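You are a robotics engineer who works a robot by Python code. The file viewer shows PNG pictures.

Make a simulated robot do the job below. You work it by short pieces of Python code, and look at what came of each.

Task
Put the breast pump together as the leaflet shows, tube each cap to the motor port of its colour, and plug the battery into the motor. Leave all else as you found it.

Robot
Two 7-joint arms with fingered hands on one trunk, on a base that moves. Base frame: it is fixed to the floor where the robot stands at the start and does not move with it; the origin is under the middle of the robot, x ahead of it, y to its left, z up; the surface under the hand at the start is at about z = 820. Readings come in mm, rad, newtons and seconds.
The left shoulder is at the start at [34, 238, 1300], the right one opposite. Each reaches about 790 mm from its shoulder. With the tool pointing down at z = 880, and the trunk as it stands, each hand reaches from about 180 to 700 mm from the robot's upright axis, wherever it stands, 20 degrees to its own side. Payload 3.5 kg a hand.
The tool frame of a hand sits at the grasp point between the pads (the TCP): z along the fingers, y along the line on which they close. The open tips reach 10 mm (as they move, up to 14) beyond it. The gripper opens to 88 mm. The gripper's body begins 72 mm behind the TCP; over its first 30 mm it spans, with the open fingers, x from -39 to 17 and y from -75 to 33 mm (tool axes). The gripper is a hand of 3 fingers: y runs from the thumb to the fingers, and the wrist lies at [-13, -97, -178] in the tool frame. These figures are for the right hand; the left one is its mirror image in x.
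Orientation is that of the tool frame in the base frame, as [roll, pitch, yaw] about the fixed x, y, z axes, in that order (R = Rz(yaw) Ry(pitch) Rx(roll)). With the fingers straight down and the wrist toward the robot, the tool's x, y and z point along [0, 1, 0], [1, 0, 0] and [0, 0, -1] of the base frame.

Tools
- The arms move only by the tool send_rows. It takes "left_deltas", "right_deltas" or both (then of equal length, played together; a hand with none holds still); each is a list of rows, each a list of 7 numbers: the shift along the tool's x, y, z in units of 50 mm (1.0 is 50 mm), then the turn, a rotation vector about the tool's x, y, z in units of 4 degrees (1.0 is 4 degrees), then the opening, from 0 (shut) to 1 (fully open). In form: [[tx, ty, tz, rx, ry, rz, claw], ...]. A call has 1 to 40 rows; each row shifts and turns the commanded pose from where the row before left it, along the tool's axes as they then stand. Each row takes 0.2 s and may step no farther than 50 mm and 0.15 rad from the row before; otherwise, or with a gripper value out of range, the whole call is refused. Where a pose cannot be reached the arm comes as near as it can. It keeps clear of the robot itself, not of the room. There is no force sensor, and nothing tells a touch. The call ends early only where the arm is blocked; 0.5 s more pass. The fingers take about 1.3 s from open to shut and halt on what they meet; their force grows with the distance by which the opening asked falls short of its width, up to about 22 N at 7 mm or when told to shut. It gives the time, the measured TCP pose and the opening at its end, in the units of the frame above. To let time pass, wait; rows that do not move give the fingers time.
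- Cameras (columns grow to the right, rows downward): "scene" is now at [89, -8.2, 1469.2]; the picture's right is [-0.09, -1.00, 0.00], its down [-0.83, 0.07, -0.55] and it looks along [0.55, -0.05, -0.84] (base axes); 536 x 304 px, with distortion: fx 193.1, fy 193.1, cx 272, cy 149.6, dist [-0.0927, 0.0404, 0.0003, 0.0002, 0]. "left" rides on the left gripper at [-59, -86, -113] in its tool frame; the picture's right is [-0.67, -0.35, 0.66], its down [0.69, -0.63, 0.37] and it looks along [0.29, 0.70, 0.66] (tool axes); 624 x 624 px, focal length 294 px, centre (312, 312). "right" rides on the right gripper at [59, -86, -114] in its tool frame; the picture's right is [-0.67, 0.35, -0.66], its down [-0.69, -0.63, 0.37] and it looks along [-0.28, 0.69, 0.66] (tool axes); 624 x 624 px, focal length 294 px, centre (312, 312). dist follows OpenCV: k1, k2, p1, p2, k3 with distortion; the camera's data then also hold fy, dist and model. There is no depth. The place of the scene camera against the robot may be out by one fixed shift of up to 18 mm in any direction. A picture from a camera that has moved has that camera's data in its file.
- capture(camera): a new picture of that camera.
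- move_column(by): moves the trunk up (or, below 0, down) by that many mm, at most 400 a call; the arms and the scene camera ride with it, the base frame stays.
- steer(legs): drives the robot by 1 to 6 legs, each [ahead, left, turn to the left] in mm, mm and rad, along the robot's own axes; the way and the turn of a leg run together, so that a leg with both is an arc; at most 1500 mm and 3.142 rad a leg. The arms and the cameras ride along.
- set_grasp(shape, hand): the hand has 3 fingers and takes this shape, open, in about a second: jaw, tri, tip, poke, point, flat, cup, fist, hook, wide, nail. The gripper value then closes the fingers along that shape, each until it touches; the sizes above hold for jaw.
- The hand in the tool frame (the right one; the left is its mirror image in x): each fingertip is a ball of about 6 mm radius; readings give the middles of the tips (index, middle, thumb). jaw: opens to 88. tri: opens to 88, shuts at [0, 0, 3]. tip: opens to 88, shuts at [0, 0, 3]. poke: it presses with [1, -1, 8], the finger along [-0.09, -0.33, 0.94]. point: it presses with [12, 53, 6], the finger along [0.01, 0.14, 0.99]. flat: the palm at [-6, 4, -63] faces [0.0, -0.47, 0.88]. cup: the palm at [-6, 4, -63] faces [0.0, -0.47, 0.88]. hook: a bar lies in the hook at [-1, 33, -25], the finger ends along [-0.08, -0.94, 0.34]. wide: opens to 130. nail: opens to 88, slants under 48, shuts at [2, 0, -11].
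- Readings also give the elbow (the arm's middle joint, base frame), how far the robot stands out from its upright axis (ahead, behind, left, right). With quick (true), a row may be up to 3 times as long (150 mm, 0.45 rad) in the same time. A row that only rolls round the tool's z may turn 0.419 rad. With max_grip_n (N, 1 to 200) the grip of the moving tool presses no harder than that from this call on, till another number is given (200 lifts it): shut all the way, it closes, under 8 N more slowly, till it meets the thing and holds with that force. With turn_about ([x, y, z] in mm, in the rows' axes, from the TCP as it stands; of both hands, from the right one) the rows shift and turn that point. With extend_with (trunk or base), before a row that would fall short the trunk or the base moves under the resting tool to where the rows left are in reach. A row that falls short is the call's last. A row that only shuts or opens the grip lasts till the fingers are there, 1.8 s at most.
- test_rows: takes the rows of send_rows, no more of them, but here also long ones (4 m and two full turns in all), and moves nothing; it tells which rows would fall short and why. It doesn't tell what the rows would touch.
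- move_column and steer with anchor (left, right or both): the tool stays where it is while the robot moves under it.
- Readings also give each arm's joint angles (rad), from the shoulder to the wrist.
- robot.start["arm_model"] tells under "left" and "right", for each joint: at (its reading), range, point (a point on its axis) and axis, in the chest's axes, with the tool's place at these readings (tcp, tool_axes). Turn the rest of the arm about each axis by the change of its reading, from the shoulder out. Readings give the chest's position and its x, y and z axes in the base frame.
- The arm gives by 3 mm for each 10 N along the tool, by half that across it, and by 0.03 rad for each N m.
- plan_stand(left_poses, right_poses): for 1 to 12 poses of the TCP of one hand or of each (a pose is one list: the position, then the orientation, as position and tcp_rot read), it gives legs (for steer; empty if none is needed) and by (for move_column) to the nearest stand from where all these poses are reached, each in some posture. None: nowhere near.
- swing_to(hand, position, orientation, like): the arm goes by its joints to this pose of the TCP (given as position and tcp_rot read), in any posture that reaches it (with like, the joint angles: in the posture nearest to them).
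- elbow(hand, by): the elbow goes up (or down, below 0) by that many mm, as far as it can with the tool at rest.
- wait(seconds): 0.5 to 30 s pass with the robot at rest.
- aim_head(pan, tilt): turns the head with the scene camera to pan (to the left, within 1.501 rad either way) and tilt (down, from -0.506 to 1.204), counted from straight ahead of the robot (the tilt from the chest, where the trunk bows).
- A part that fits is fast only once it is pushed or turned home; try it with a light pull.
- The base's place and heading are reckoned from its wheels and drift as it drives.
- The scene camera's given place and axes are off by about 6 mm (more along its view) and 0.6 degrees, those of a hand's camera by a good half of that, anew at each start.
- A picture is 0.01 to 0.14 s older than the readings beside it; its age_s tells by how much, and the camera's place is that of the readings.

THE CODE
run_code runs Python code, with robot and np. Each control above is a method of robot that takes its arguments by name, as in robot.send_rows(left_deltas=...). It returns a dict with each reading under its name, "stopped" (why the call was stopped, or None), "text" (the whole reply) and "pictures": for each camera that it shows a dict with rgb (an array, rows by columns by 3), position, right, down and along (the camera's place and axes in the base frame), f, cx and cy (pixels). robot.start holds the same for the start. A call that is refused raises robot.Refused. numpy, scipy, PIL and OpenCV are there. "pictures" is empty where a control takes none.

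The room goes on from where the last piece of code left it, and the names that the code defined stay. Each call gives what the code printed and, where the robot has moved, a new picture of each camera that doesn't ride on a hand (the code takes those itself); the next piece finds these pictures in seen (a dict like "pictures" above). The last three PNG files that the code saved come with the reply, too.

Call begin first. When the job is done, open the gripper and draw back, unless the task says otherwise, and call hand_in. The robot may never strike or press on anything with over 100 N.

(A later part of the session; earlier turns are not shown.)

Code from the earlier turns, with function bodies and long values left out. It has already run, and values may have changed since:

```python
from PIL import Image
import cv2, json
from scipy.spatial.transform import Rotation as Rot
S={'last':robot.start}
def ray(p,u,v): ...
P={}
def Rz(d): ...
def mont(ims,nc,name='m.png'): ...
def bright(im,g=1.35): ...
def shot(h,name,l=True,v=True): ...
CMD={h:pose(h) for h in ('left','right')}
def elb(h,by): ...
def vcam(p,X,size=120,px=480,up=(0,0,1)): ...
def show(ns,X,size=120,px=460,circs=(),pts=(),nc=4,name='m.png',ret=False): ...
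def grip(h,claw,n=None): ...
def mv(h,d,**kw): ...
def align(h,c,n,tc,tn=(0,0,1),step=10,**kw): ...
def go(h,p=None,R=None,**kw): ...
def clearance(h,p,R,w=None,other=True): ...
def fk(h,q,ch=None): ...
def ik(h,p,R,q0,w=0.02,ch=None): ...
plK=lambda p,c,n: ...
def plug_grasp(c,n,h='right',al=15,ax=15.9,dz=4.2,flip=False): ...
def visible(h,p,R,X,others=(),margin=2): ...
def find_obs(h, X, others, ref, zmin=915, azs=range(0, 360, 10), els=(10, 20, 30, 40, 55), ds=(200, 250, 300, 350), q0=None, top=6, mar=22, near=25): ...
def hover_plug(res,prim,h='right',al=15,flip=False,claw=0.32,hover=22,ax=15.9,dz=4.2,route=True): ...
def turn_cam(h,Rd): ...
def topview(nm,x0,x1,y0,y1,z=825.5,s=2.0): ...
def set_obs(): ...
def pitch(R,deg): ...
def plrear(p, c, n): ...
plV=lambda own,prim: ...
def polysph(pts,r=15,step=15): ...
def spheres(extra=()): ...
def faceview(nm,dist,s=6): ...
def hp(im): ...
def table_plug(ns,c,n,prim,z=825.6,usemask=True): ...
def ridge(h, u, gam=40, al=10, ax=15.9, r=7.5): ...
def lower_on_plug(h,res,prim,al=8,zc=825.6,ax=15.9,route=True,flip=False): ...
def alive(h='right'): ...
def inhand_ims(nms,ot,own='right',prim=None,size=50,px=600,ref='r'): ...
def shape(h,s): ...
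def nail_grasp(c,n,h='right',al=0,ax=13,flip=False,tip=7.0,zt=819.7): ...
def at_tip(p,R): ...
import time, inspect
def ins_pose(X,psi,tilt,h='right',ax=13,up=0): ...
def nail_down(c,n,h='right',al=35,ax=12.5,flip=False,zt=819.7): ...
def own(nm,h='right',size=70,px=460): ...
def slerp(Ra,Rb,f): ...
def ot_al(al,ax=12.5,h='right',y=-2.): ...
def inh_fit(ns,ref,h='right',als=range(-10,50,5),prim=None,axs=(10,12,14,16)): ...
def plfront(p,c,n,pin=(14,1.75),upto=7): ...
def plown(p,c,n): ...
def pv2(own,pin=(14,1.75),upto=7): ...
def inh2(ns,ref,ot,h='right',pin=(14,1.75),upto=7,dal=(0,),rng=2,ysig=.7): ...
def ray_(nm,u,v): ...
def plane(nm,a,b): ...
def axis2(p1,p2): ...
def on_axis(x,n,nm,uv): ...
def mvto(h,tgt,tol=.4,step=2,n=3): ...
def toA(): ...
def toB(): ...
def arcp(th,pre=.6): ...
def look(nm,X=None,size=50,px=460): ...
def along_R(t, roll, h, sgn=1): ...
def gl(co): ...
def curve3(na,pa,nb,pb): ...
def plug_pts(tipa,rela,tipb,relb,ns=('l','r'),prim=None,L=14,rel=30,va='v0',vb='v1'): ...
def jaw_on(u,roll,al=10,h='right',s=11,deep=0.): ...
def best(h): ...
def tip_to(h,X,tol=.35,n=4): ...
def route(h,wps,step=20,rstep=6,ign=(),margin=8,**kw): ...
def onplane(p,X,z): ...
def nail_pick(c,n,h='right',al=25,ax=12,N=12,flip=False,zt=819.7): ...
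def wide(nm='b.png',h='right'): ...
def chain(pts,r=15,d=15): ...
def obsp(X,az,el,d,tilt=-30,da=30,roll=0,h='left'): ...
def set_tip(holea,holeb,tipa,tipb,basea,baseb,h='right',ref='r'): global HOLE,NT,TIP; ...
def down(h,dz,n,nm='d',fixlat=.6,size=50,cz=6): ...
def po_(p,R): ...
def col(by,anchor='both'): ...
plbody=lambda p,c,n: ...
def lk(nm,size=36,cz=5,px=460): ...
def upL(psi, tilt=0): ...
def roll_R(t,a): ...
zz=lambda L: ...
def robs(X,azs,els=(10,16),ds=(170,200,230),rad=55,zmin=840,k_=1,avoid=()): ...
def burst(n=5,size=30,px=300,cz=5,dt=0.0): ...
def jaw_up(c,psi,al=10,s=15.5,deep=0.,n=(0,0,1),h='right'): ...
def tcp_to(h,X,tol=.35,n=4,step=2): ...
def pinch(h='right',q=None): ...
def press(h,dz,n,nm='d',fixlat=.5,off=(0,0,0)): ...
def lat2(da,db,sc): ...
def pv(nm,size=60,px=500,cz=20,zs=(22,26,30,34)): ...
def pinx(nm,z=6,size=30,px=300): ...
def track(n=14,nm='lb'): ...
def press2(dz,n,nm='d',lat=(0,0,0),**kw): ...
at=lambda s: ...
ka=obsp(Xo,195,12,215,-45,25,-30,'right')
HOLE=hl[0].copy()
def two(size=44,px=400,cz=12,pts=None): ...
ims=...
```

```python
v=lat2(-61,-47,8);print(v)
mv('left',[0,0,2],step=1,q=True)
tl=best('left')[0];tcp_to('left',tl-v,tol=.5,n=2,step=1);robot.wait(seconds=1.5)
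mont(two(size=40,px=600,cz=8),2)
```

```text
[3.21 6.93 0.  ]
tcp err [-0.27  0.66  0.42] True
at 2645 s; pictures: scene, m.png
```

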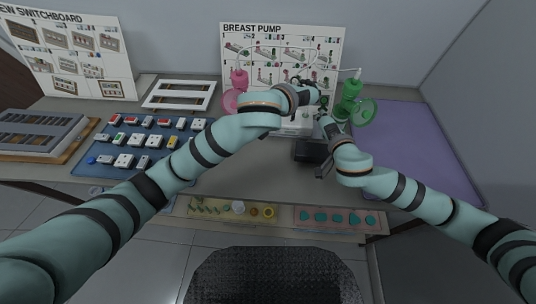

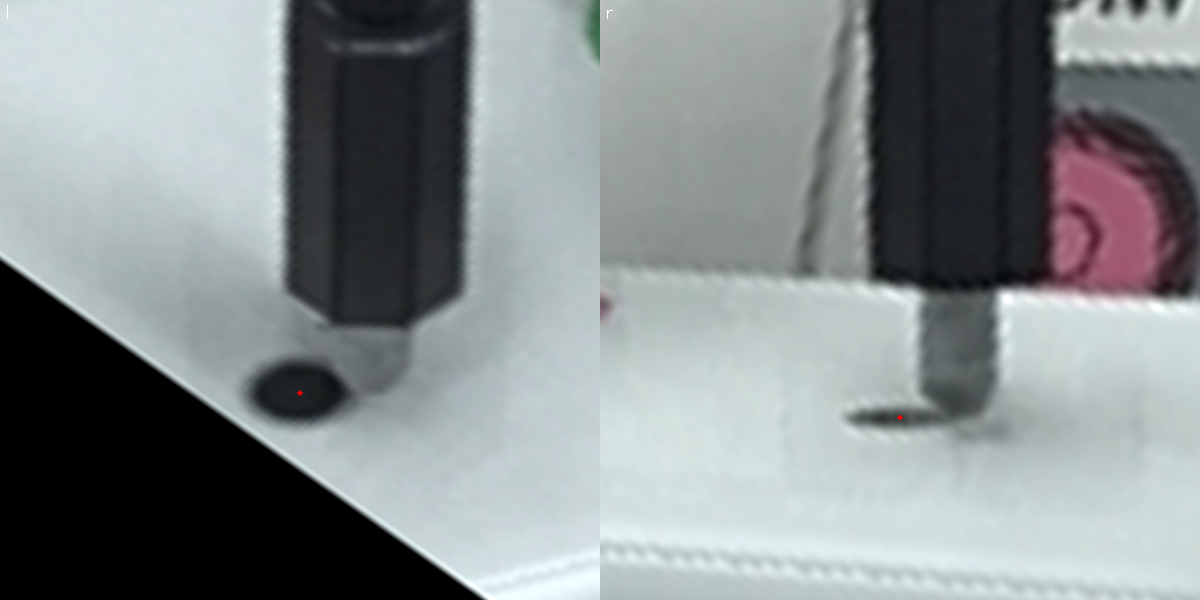

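```python
def blob(nm,cz=16,size=60,px=360):
    # lowest part of the black body nearest the port: lateral offset of its middle, height of its lower edge
    q=vcam(P[nm],HOLE+[0,0,cz],size,px);g=cv2.GaussianBlur(q['rgb'].astype(np.float32).max(2),(0,0),1.5);sc=px/size
    m=(g<85)&(q['rgb'].sum(2)>0);m=cv2.morphologyEx(m.astype(np.uint8),cv2.MORPH_OPEN,np.ones((int(9*sc),int(8.5*sc)),np.uint8))
    n,lab,st_,ce=cv2.connectedComponentsWithStats(m)
    k=max(range(1,n),key=lambda i:st_[i,1]+st_[i,3]);ys,xs=np.nonzero(lab==k);yb=ys.max();sel=(ys>yb-9*sc)&(ys<yb-4*sc);sel2=(ys>yb-19*sc)&(ys<yb-14*sc)
    o=np.array(q['position']);pt=lambda x,y:ray(q,x,y)
    return (xs[sel].mean()-q['cx'])/sc,((xs[sel2].mean() if sel2.any() else np.nan)-q['cx'])/sc,cz-(yb-q['cy'])/sc,q['right']
def off():
    shot('left','l',v=False);shot('right','r',v=False);a=blob('l');b=blob('r')
    A_=np.array([a[3][:2],b[3][:2]]);v=np.linalg.solve(A_,[a[0],b[0]]);v2=np.linalg.solve(A_,[a[1],b[1]])
    print('l %.1f r %.1f'%(a[0],b[0]),'v',np.round(v,1),'tilt',np.round(np.degrees((v2-v)/10),1),'front h %.1f'%(b[2]+1.0));return np.r_[v,b[2]+1.0]
off();mv('left',[0,0,3],step=1,q=True);robot.wait(seconds=2);off();robot.wait(seconds=1.1);o_=off()
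mont(two(size=40,px=600,cz=8),2)
```

```text
l 5.0 r 4.1 v [-1.8 -4.7] tilt [-0. -0.] front h 10.1
l 7.2 r 5.2 v [-3.4 -6.3] tilt [-0.  -0.1] front h 10.6
l 7.3 r 5.3 v [-3.5 -6.4] tilt [ 0.6 -0.3] front h 10.6
at 2649 s; pictures: scene, m.png
```

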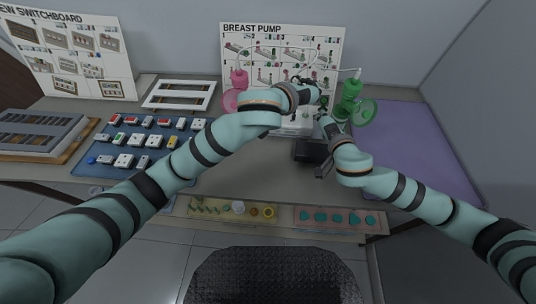

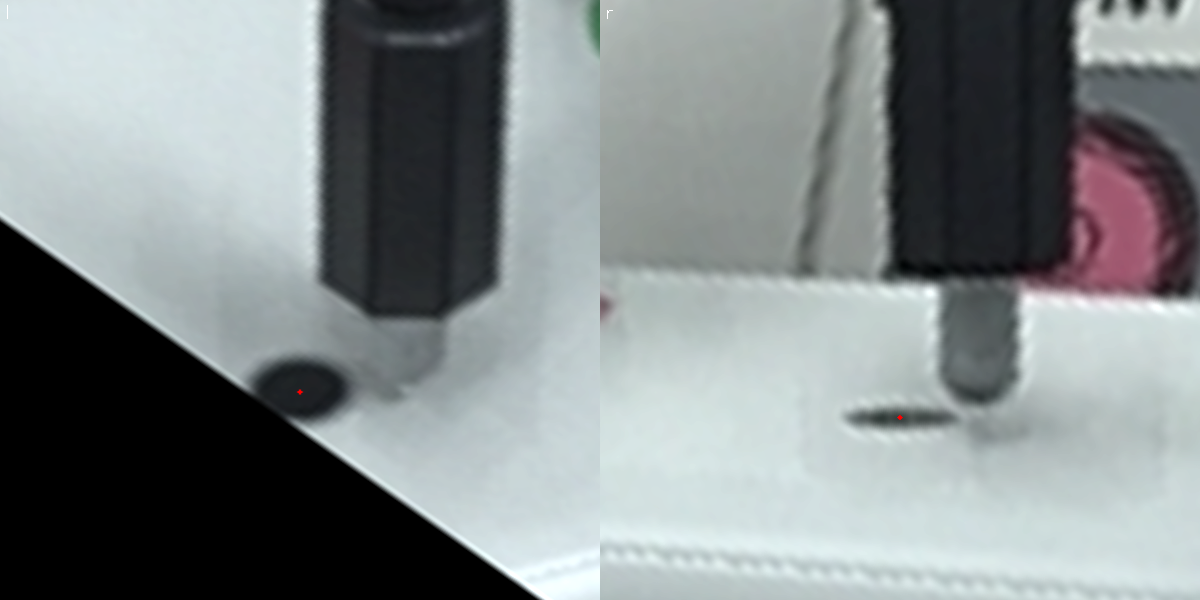

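```python
def servo(h_t,n=6,tol=.6,g=.5,gz=.6):
    for i in range(n):
        o=off();e=-o[:2];ez=h_t-o[2]
        if np.linalg.norm(e)<tol and abs(ez)<.8: return o
        mv('left',np.r_[np.clip(e*g,-3,3),np.clip(ez*gz,-2,2)],step=1,q=True);robot.wait(seconds=.8)
    return off()
o_=servo(11.3,n=8)
mont(two(size=40,px=600,cz=8),2)
```

```text
l 7.3 r 5.3 v [-3.5 -6.4] tilt [ 0.4 -0.4] front h 10.4
l 5.9 r 4.7 v [-2.2 -5.4] tilt [-1.1  0.2] front h 13.1
l 2.9 r 3.8 v [ 0.9 -3.7] tilt [-2.   0.5] front h 12.2
l 1.8 r 2.2 v [ 0.3 -2.2] tilt [4.5 1.2] front h 12.1
l 0.8 r 1.1 v [ 0.2 -1.1] tilt [-0.6  0.3] front h 12.2
l -0.3 r -0.3 v [0.  0.4] tilt [0.1 0.5] front h 11.4
at 2657 s; pictures: scene, m.png
```

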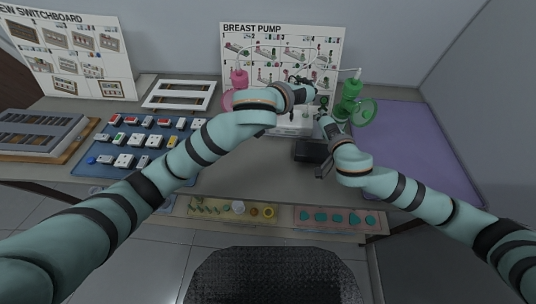

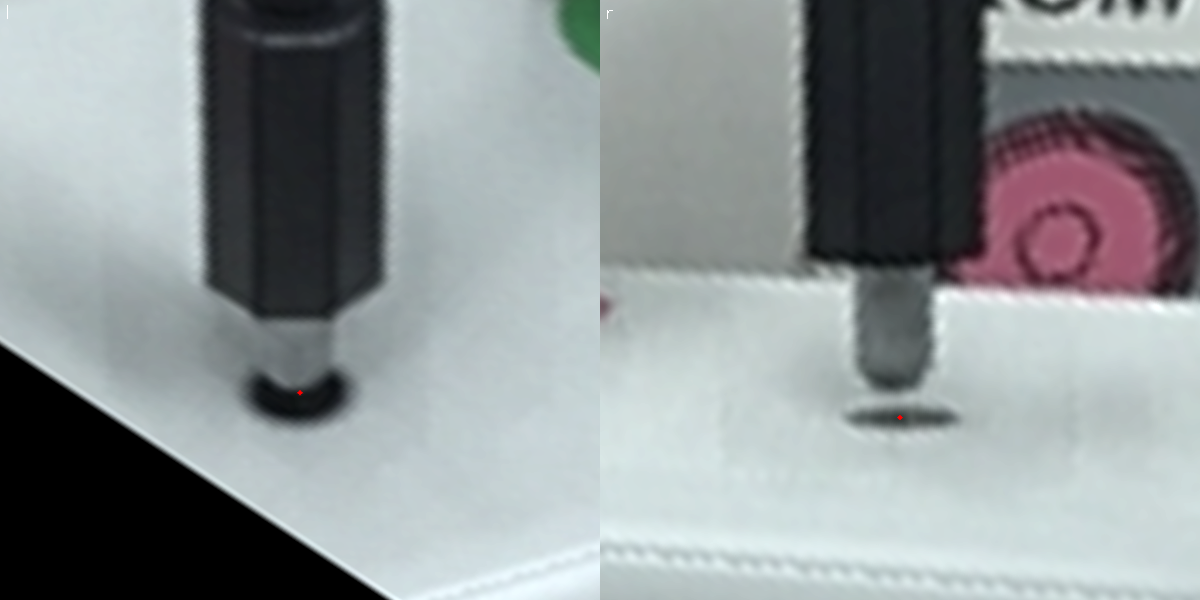

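```python
def sink(n=8,dz=1.2,hend=6.5):
    hs=[]
    for i in range(n):
        o=off();hs.append(o[2])
        if o[2]<hend or np.linalg.norm(o[:2])>2.5: break
        if len(hs)>2 and o[2]<8.6 and hs[-3]-o[2]<.5: break
        mv('left',np.r_[np.clip(-o[:2]*.5,-.6,.6),-dz],step=1,q=True)
    return off()
o_=sink()
mont(two(size=50,px=600,cz=14),2)
```

```text
l -0.3 r -0.3 v [0.1 0.3] tilt [-0.5  0.8] front h 11.4
l -1.0 r -0.8 v [0.5 0.9] tilt [-0.2  0.5] front h 10.2
l -1.4 r -1.0 v [0.7 1.3] tilt [-0.   0.5] front h 10.2
l 23.6 r 16.8 v [-11.7 -20.5] tilt [-2.2 -1.3] front h 9.1
l 14.5 r 12.0 v [ -5.  -13.7] tilt [-7.8  4.9] front h 8.4
at 2661 s; pictures: scene, m.png
```

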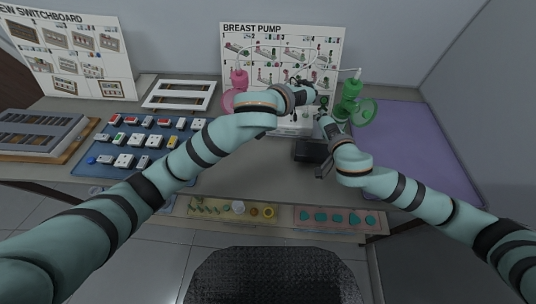

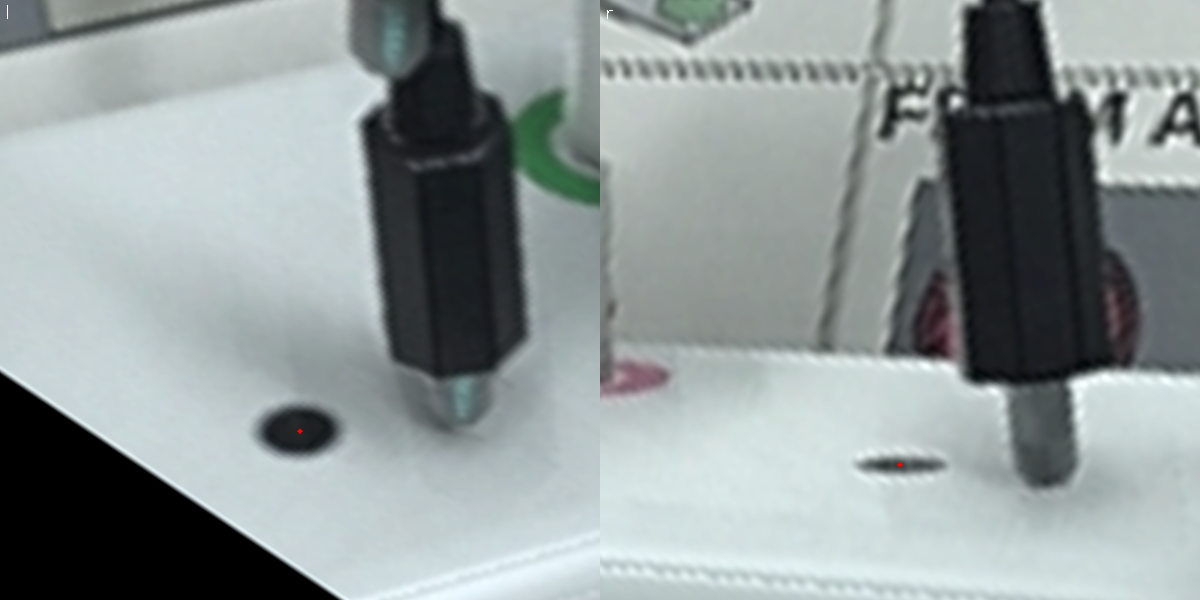

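```python
P['l_j']=P['l'];P['r_j']=P['r']
mv('left',[0,0,6],step=2,q=True);robot.wait(seconds=2.5);off()
tl=P['l']['best'][0]
show(['l_j','l','r_j','r'],tl+[25,10,0],size=130,px=460)
Image.fromarray(np.hstack([bright(P[n]['rgb'],1.3) for n in ('l','r')])).save('b.png')
```

```text
l 1.1 r -0.2 v [-1.8 -0.3] tilt [-0.6  0.3] front h 12.4
at 2664 s; pictures: scene, m.png, b.png
```

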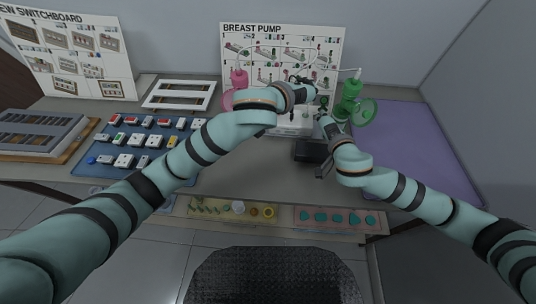

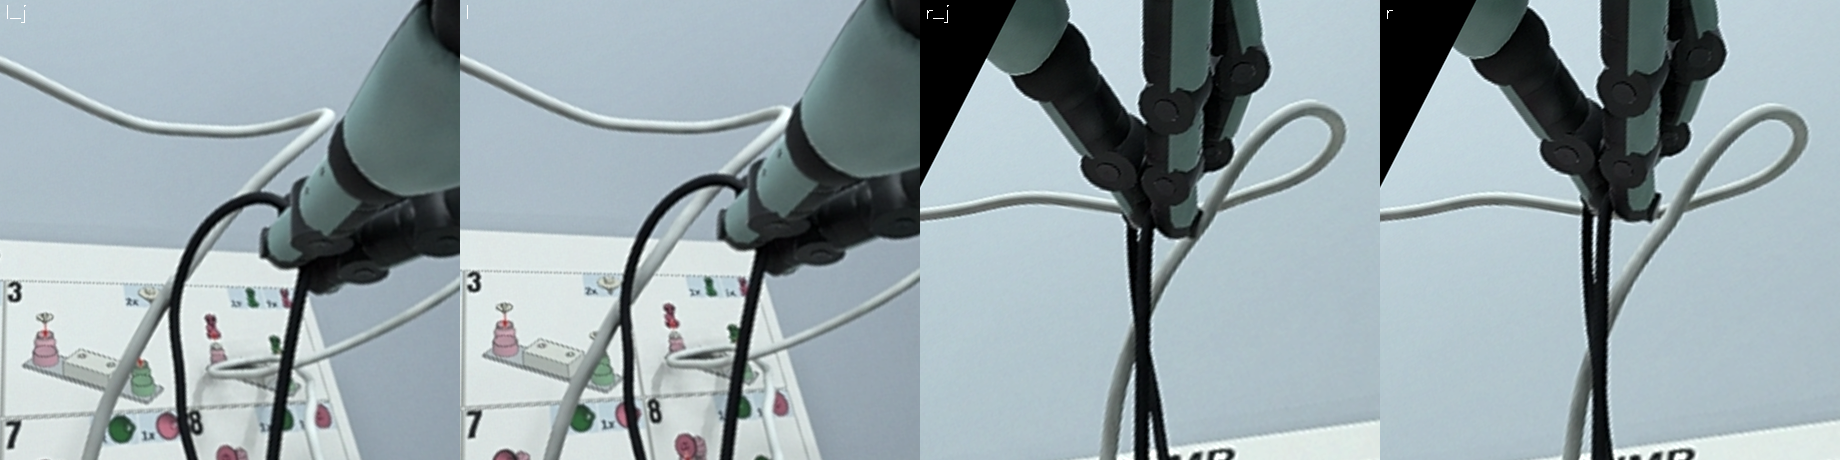

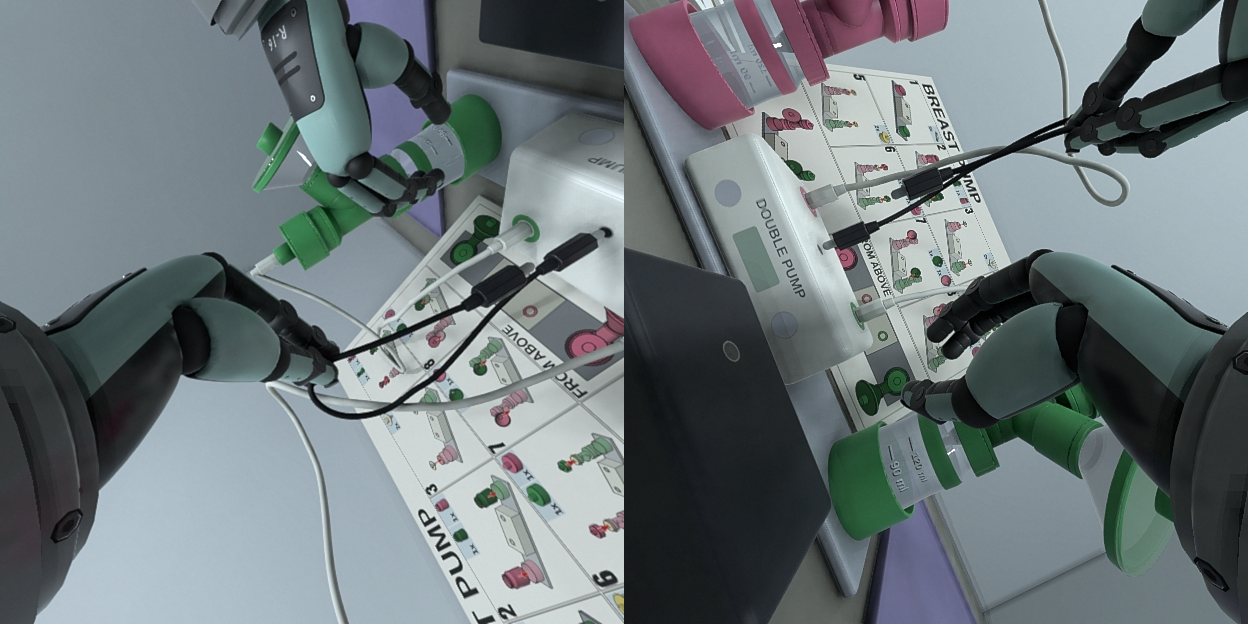

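```python
p,R=CMD['left'];Rd=Rz(-14);c0_=np.r_[HOLE[:2],p[2]]
go('left',c0_+Rd@(p-c0_)+[0,0,7],Rd@R,step=3,rstep=2,q=True);robot.wait(seconds=2)
o_=off()
mont(two(size=60,px=600,cz=20),2)
for ps in (34,40,46):
    p,R=jaw_up(HOLE,ps,al=9,s=16);q,e=ik('right',p,R,[.4,0,-.5,1.5,-.9,-.8,2.9]);print(ps,np.round(q,2),round(e,2),np.round(fk('right',q)[2][3]),{k:round(v) for k,v in clearance('right',p,R,w=24).items() if v<60})
```

```text
l 0.6 r -2.9 v [-3.3  2.1] tilt [0.1 0. ] front h 19.6
34 [ 0.28  0.05 -0.5   1.56 -0.88 -0.8   2.9 ] 0.0 [121.  -6. 909.] {'motor': 1, 'batt': 8, 'tg': 4, 'pm': 38, 'tp': 41, 'table': 42}
40 [ 0.29  0.14 -0.53  1.58 -0.78 -0.71  2.85] 0.0 [128. -33. 912.] {'motor': 2, 'batt': 7, 'tg': 0, 'pm': 40, 'tp': 43, 'table': 42}
46 [ 0.33  0.25 -0.57  1.59 -0.69 -0.63  2.84] 0.0 [139. -61. 919.] {'g': 53, 'motor': 2, 'batt': 7, 'tg': -3, 'pm': 42, 'tp': 45, 'table': 42}
at 2668 s; pictures: scene, m.png
```

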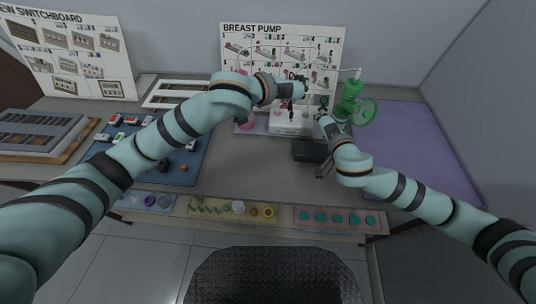

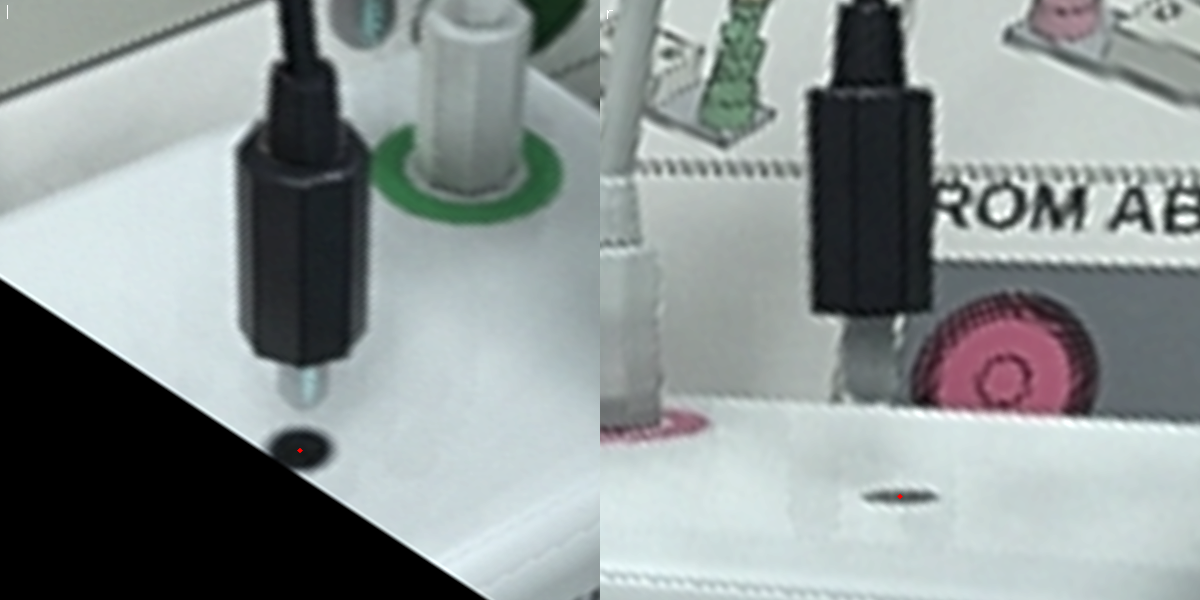

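```python
o_=servo(18,n=5,tol=.9)
c_=HOLE+np.r_[o_[:2],o_[2]-.5];tlref=best('left')[0]
pj,Rj=jaw_up(c_,32,al=9,s=11.5,deep=-.2);pre=pj-Rj[:,2]*45+[0,0,3]
route('right',[(np.array([495,110,930.]),slerp(ka[1],Rj,.4))],claw=0.27)
elb('right',-70)
route('right',[(np.array([505,130,925.]),slerp(ka[1],Rj,.8)),(pre,Rj)],ign=('motor',))
t_,R_=tcp_to('right',pre,tol=.8,n=2);print(np.degrees(Rot.from_matrix(R_@Rj.T).as_rotvec()),best('left')[0]-tlref)
mont(two(size=80,px=600,cz=26,pts=[HOLE,c_,c_+[0,0,22]]),2)
```

```text
l 0.6 r -2.9 v [-3.3  2.1] tilt [0.1 0. ] front h 19.4
l -0.9 r -1.8 v [-0.7  1.7] tilt [ 0.3 -0.4] front h 19.4
l -0.4 r -0.9 v [-0.4  0.8] tilt [-0.2  0.4] front h 17.4
l 0.2 r -0.6 v [-0.7  0.4] tilt [3.5 0.9] front h 17.8
2 rows: every row is in reach
right [494.9 109.7 927.5] [0.218, 0.482, -0.656, 2.054, -0.442, -1.023, 1.777] [107.7, -132.6, 930.2] 25.5
elbow [66.3, -74.2, 906.9] None
3 rows: every row is in reach
right [524.7 143.4 920.8] [0.105, 0.007, -0.449, 1.796, -0.819, -0.791, 2.686] [70.6, -1.6, 899.8] 25.5
tcp err [0.57 0.4  0.31] True
[0.23 0.42 0.12] [0.05 0.85 0.16]
at 2680 s; pictures: scene, m.png
```

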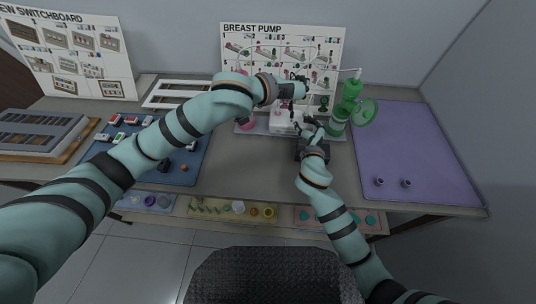

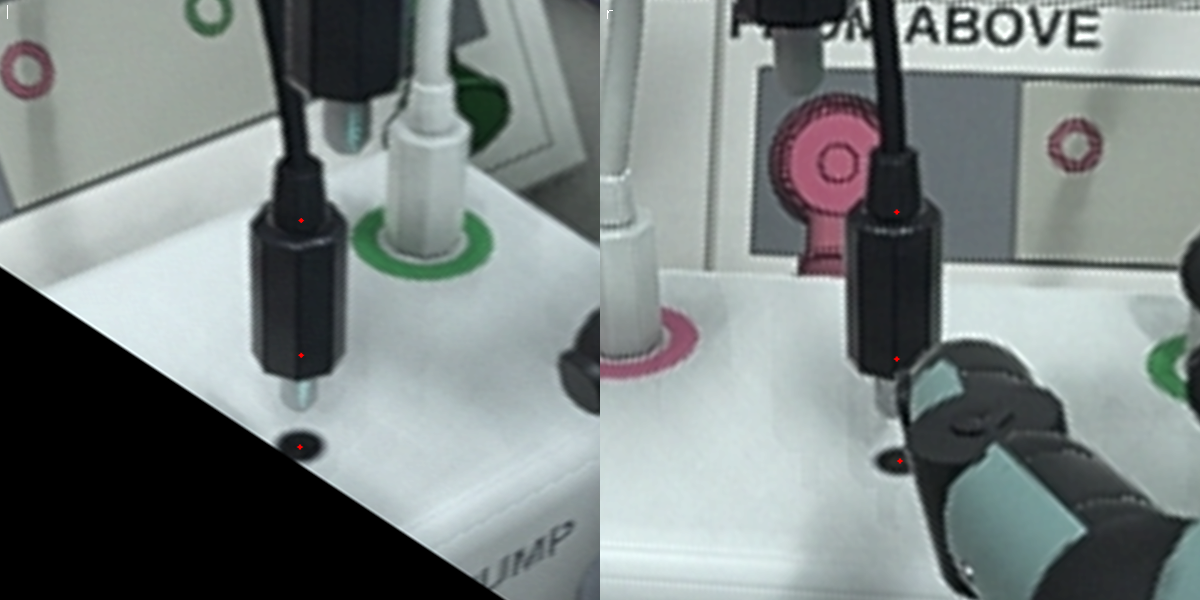

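```python
pj=pj+[0,.5,0];c_=c_+[0,.5,0]
go('right',CMD['right'][0]+(pj-pre),step=5,q=True);t_,R_=tcp_to('right',pj,tol=.4)
ims=two(size=70,px=450,cz=24,pts=[HOLE,c_,c_+[0,0,22]])
grip('right',0,10)
ims+=two(size=70,px=450,cz=24,pts=[HOLE,c_,c_+[0,0,22]]);mont(ims,2);print(P['r']['best'][0]-pj,S['last']['right_joint angles'])
```

```text
tcp err [-0.67  0.21 -0.58] True
grip right 9.7 [[4.7, 9.4, 3.3], [-8.7, 7.5, 2.8], [-1.0, -12.1, 1.6]] None
[-0.67  0.18 -0.34] [0.25, -0.023, -0.449, 1.602, -0.874, -0.808, 2.805]
at 2687 s; pictures: scene, m.png
```

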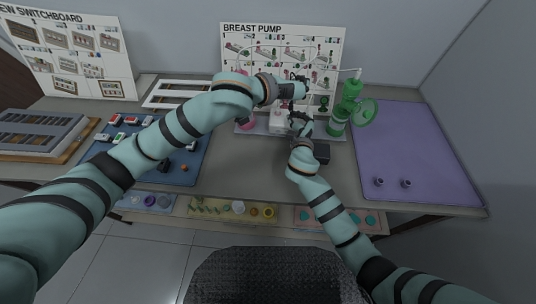

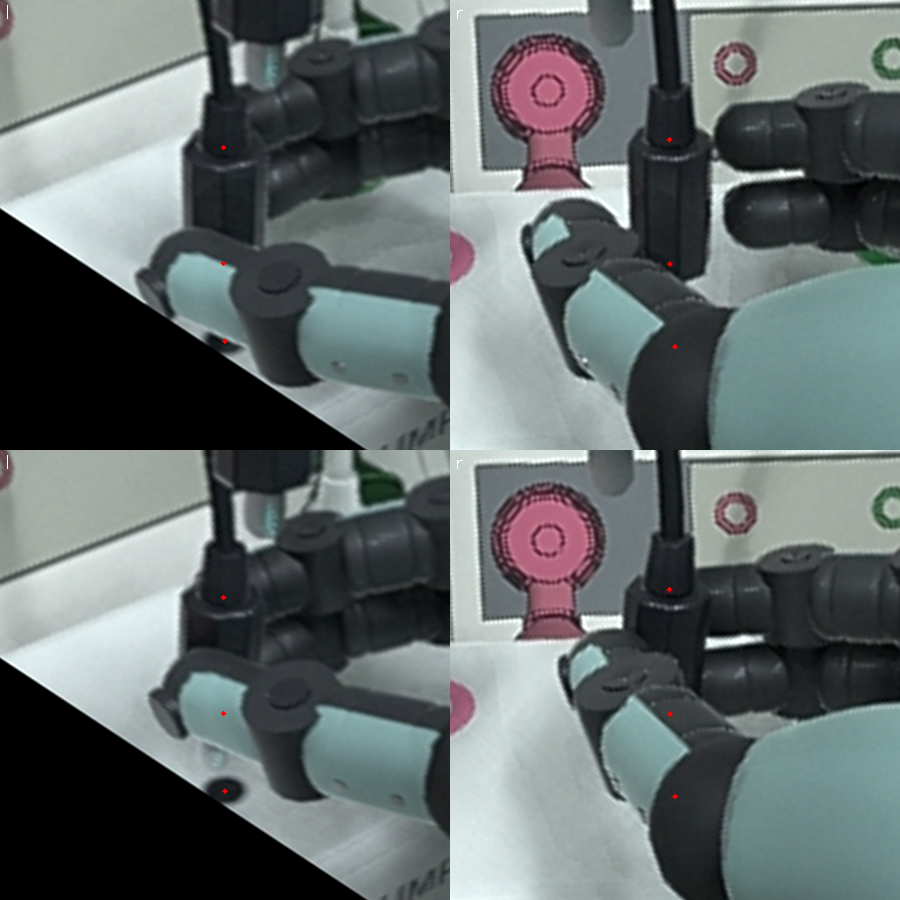

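```python
shot('left','l',v=False);shot('right','r',v=False)
ims=show(['l','r'],HOLE+[0,0,24],size=56,px=760,ret=True,pts=[HOLE,c_+[0,0,-9.5],c_,c_+[0,0,22],c_+[0,0,30]])
mont([(255*(im/255.)**.6).astype(np.uint8) for im in ims],2);print(S['last']['right_fingertips'])
```

```text
[[4.7, 9.4, 3.3], [-8.7, 7.5, 2.8], [-1.0, -12.1, 1.6]]
at 2687 s; pictures: m.png
```

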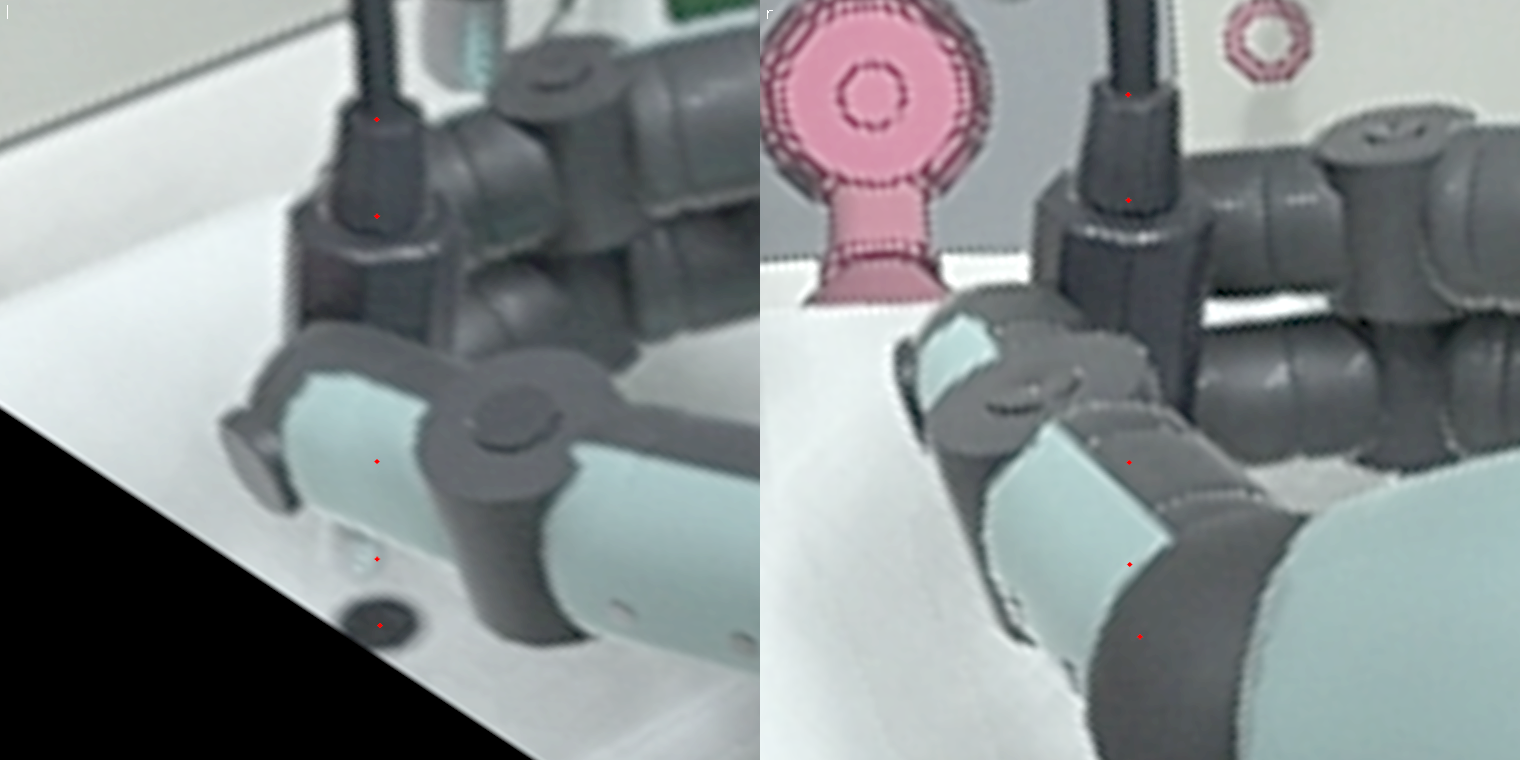

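```python
A_=np.array([P['v0']['right'][:2],P['v1']['right'][:2]]);vt=np.linalg.solve(A_,[-1.8,-2.7]);vn=np.linalg.solve(A_,[.053,.075]);print(vt,vn)
tip_=c_+np.r_[vt,-9.5];n_=np.r_[vn,1];n_/=np.linalg.norm(n_)
t0,R0=P['r']['best'];TIP=R0.T@(tip_-t0);NT=R0.T@n_
mv('left',[0,0,-8],step=2,q=True)
align('right',tip_,n_,HOLE+[0,0,3],step=2,q=True);tip_to('right',HOLE+[0,0,2.5])
def two2(size=56,px=600,cz=20):
    shot('left','l',v=False);q=shot('right','r',v=False);t,R=q['best'];tp=t+R@TIP;n=R@NT
    ims=show(['l','r'],HOLE+[0,0,cz],size=size,px=px,ret=True,pts=[HOLE,tp,tp+n*31.5,tp+n*39.5]);return [(255*(im/255.)**.6).astype(np.uint8) for im in ims]
mont(two2(px=760),2);print(S['last']['right_fingertips'],S['last']['right_joint angles'])
```

```text
[-0.45  2.8 ] [ 0.01 -0.08]
tip err [-0.1  -0.12  0.12] n [ 0. -0.  1.]
[[4.7, 9.4, 3.3], [-8.7, 7.5, 2.8], [-1.0, -12.1, 1.6]] [0.255, -0.01, -0.459, 1.585, -0.911, -0.813, 2.787]
at 2690 s; pictures: scene, m.png
```

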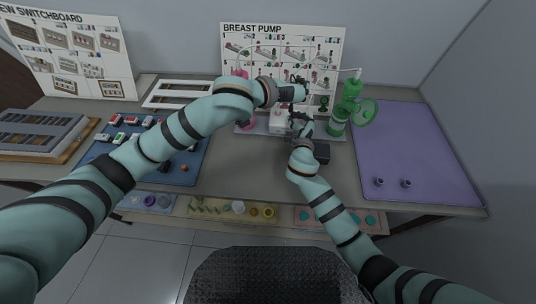

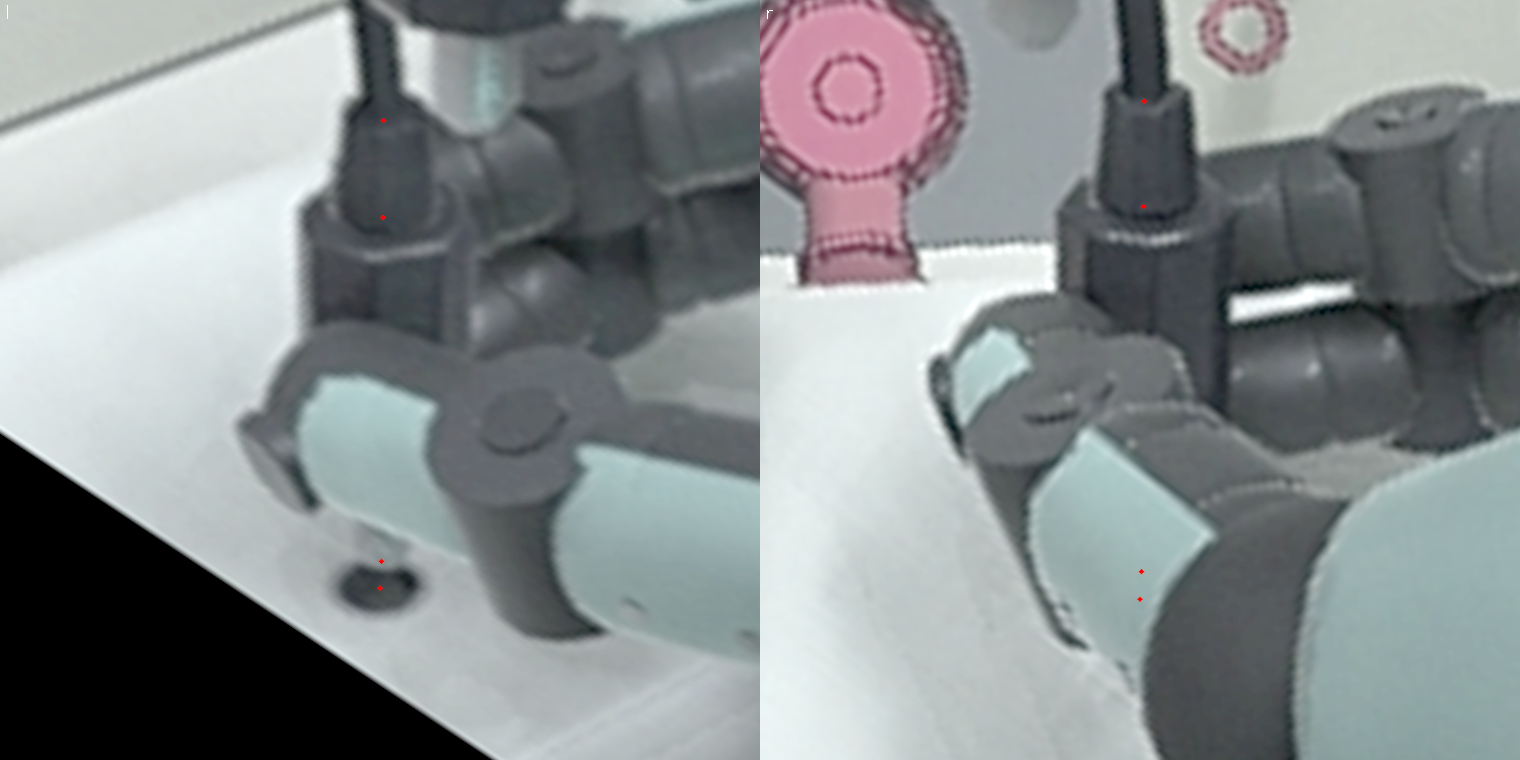

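```python
def press3(dz,n,fixlat=.6,px=400):
    out=[]
    for i in range(n):
        t,R=best('right');e=HOLE-(t+R@TIP);e[2]=0
        mv('right',np.clip(e,-1,1)*fixlat+[0,0,-dz],step=1,q=True);out+=two2(px=px,cz=16);t,R=P['r']['best'];lag=t-CMD['right'][0]
        print('tip-hole',np.round(t+R@TIP-HOLE,1),'lag',np.round(lag,1),S['last']['right_fingertips'])
        if S['last']['right_width']<1 or lag[2]>7: break
    return out
grip('right',0,14);mv('left',[0,0,-4],step=2,q=True);print('lag0',best('right')[0]-CMD['right'][0])
ims=press3(1.6,4);mont(ims[0::2]+ims[1::2],4)
```

```text
grip right 8.0 [[4.6, 9.4, 2.8], [-10.1, 8.8, 2.8], [0.9, -10.7, 1.7]] None
lag0 [-0.04  0.39 -2.3 ]
tip-hole [-0.1  0.1  2.1] lag [-0.1  0.5 -1.3] [[4.6, 9.4, 2.8], [-10.1, 8.8, 2.8], [0.9, -10.7, 1.7]]
tip-hole [-0.1 -0.2 -0.2] lag [-0.2  0.3 -2. ] [[4.6, 9.4, 2.8], [-10.1, 8.8, 2.8], [0.9, -10.7, 1.7]]
tip-hole [-0.  -0.1 -1. ] lag [-0.2  0.3 -1.2] [[4.6, 9.4, 2.8], [-10.1, 8.8, 2.8], [0.9, -10.7, 1.7]]
tip-hole [-0.   0.  -2.6] lag [-0.2  0.4 -1.2] [[4.6, 9.4, 2.8], [-10.1, 8.8, 2.8], [0.9, -10.7, 1.7]]
at 2697 s; pictures: scene, m.png
```

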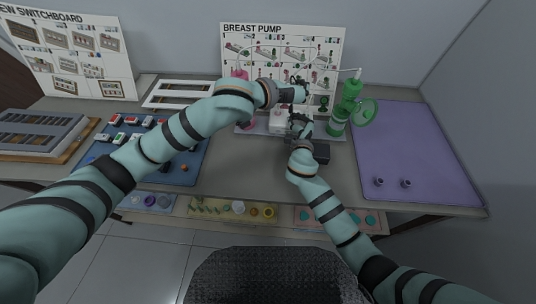

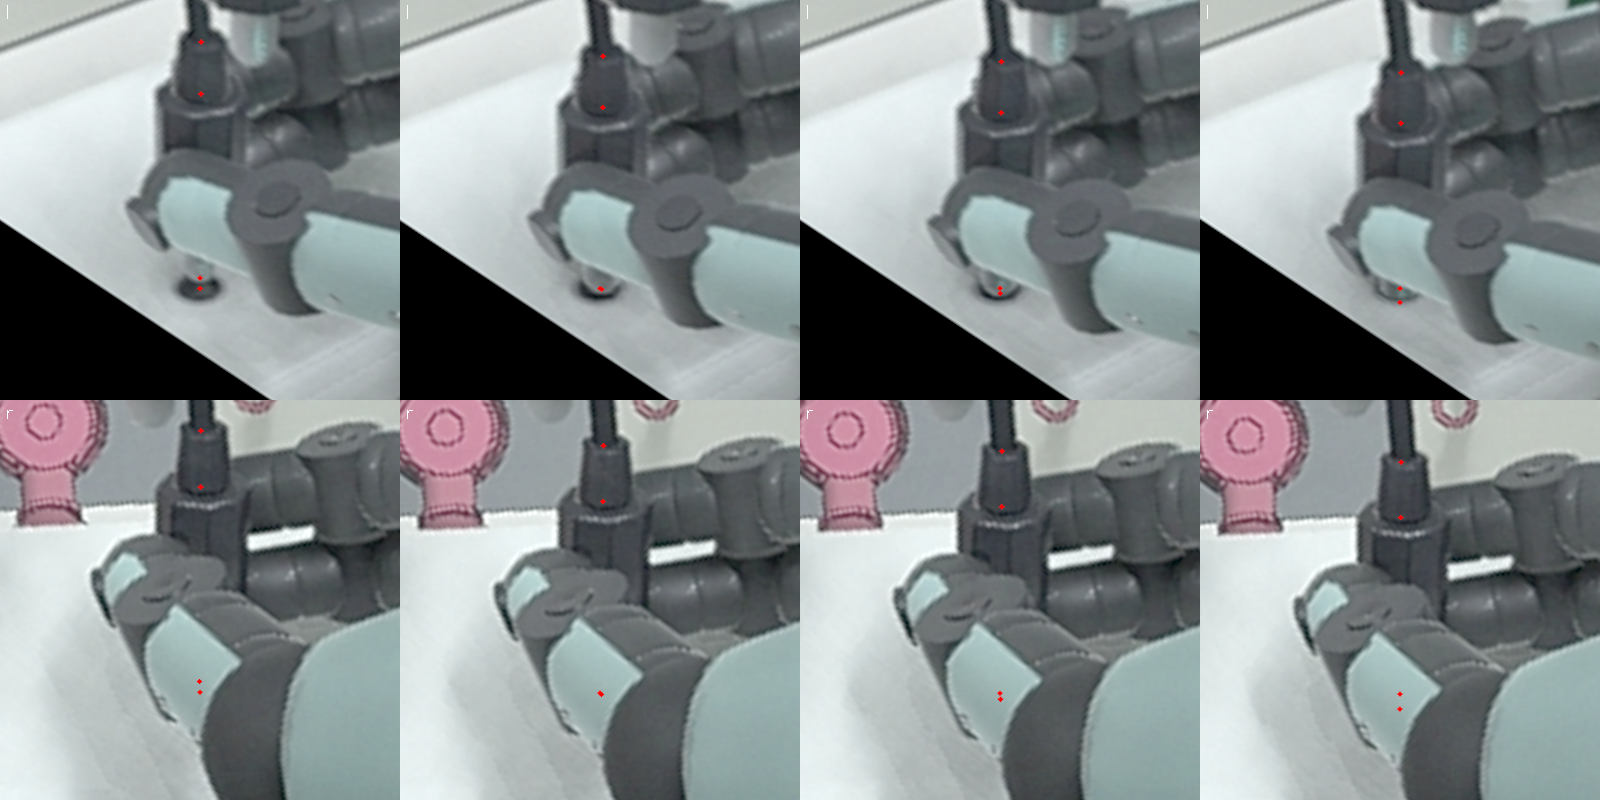

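```python
grip('right',0,18);mv('left',[0,0,-3],step=2,q=True)
ims=press3(1.5,4);mont(ims[0::2]+ims[1::2],4)
```

```text
grip right 7.7 [[2.4, 9.2, 3.5], [-9.2, 8.0, 3.3], [0.9, -10.7, 1.7]] None
tip-hole [ 0.4 -0.4 -3.3] lag [ 0.3 -0.4 -0.4] [[2.4, 9.2, 3.5], [-8.8, 7.8, 2.9], [0.9, -10.7, 1.7]]
tip-hole [-0.6  0.  -4.3] lag [-0.4 -0.2  0.1] [[2.3, 7.9, 2.7], [-8.4, 7.8, 4.2], [0.9, -10.7, 1.7]]
tip-hole [-0.6  0.1 -5.2] lag [-0.8 -0.2  0.7] [[2.3, 7.9, 2.7], [-8.4, 7.8, 4.2], [0.9, -10.7, 1.7]]
tip-hole [-0.1 -0.  -5.9] lag [-0.7 -0.2  1.5] [[2.4, 8.8, 2.7], [-8.4, 7.8, 4.2], [0.9, -10.7, 1.7]]
at 2702 s; pictures: scene, m.png
```

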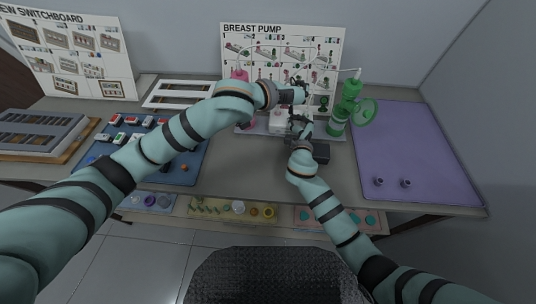

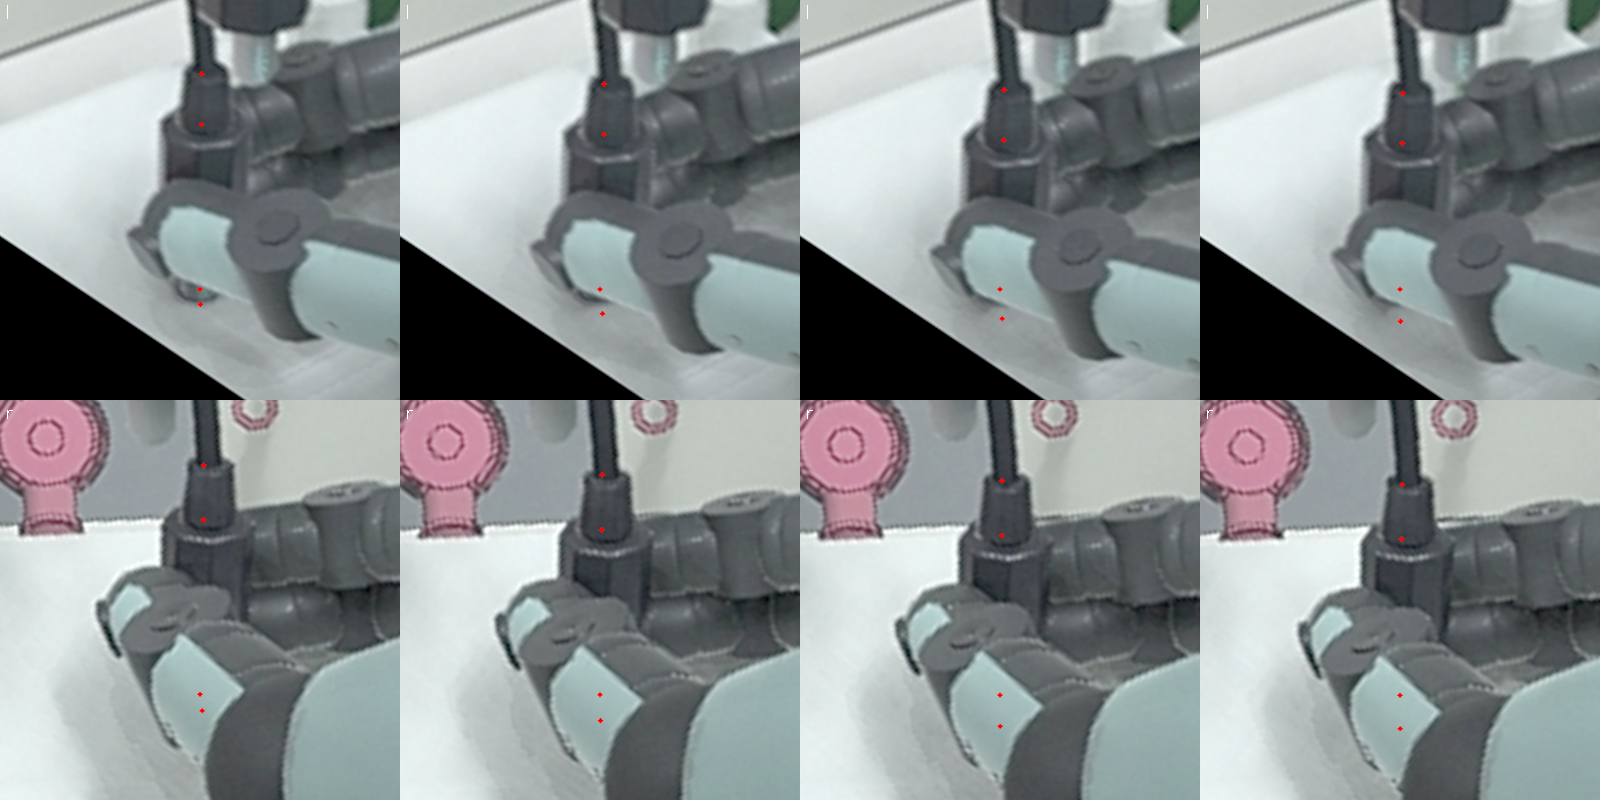

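```python
mv('right',[0,0,2.5],step=1,q=True);t1=best('right')[0];grip('right',0.25);ims=two2(px=500,cz=16)
tcp_to('right',t1+[0,0,4.5]+np.r_[(HOLE-(t1+P['r']['best'][1]@TIP))[:2],0],tol=.5);TIP=TIP-NT*4.5;ims+=two2(px=500,cz=16)
mont(ims[0::2]+ims[1::2],2)
```

```text
grip right 24.1 [[4.4, 15.5, 3.0], [-8.8, 17.0, 4.5], [-0.8, -17.3, 2.4]] None
tcp err [0.18 0.   0.47] True
at 2707 s; pictures: scene, m.png
```

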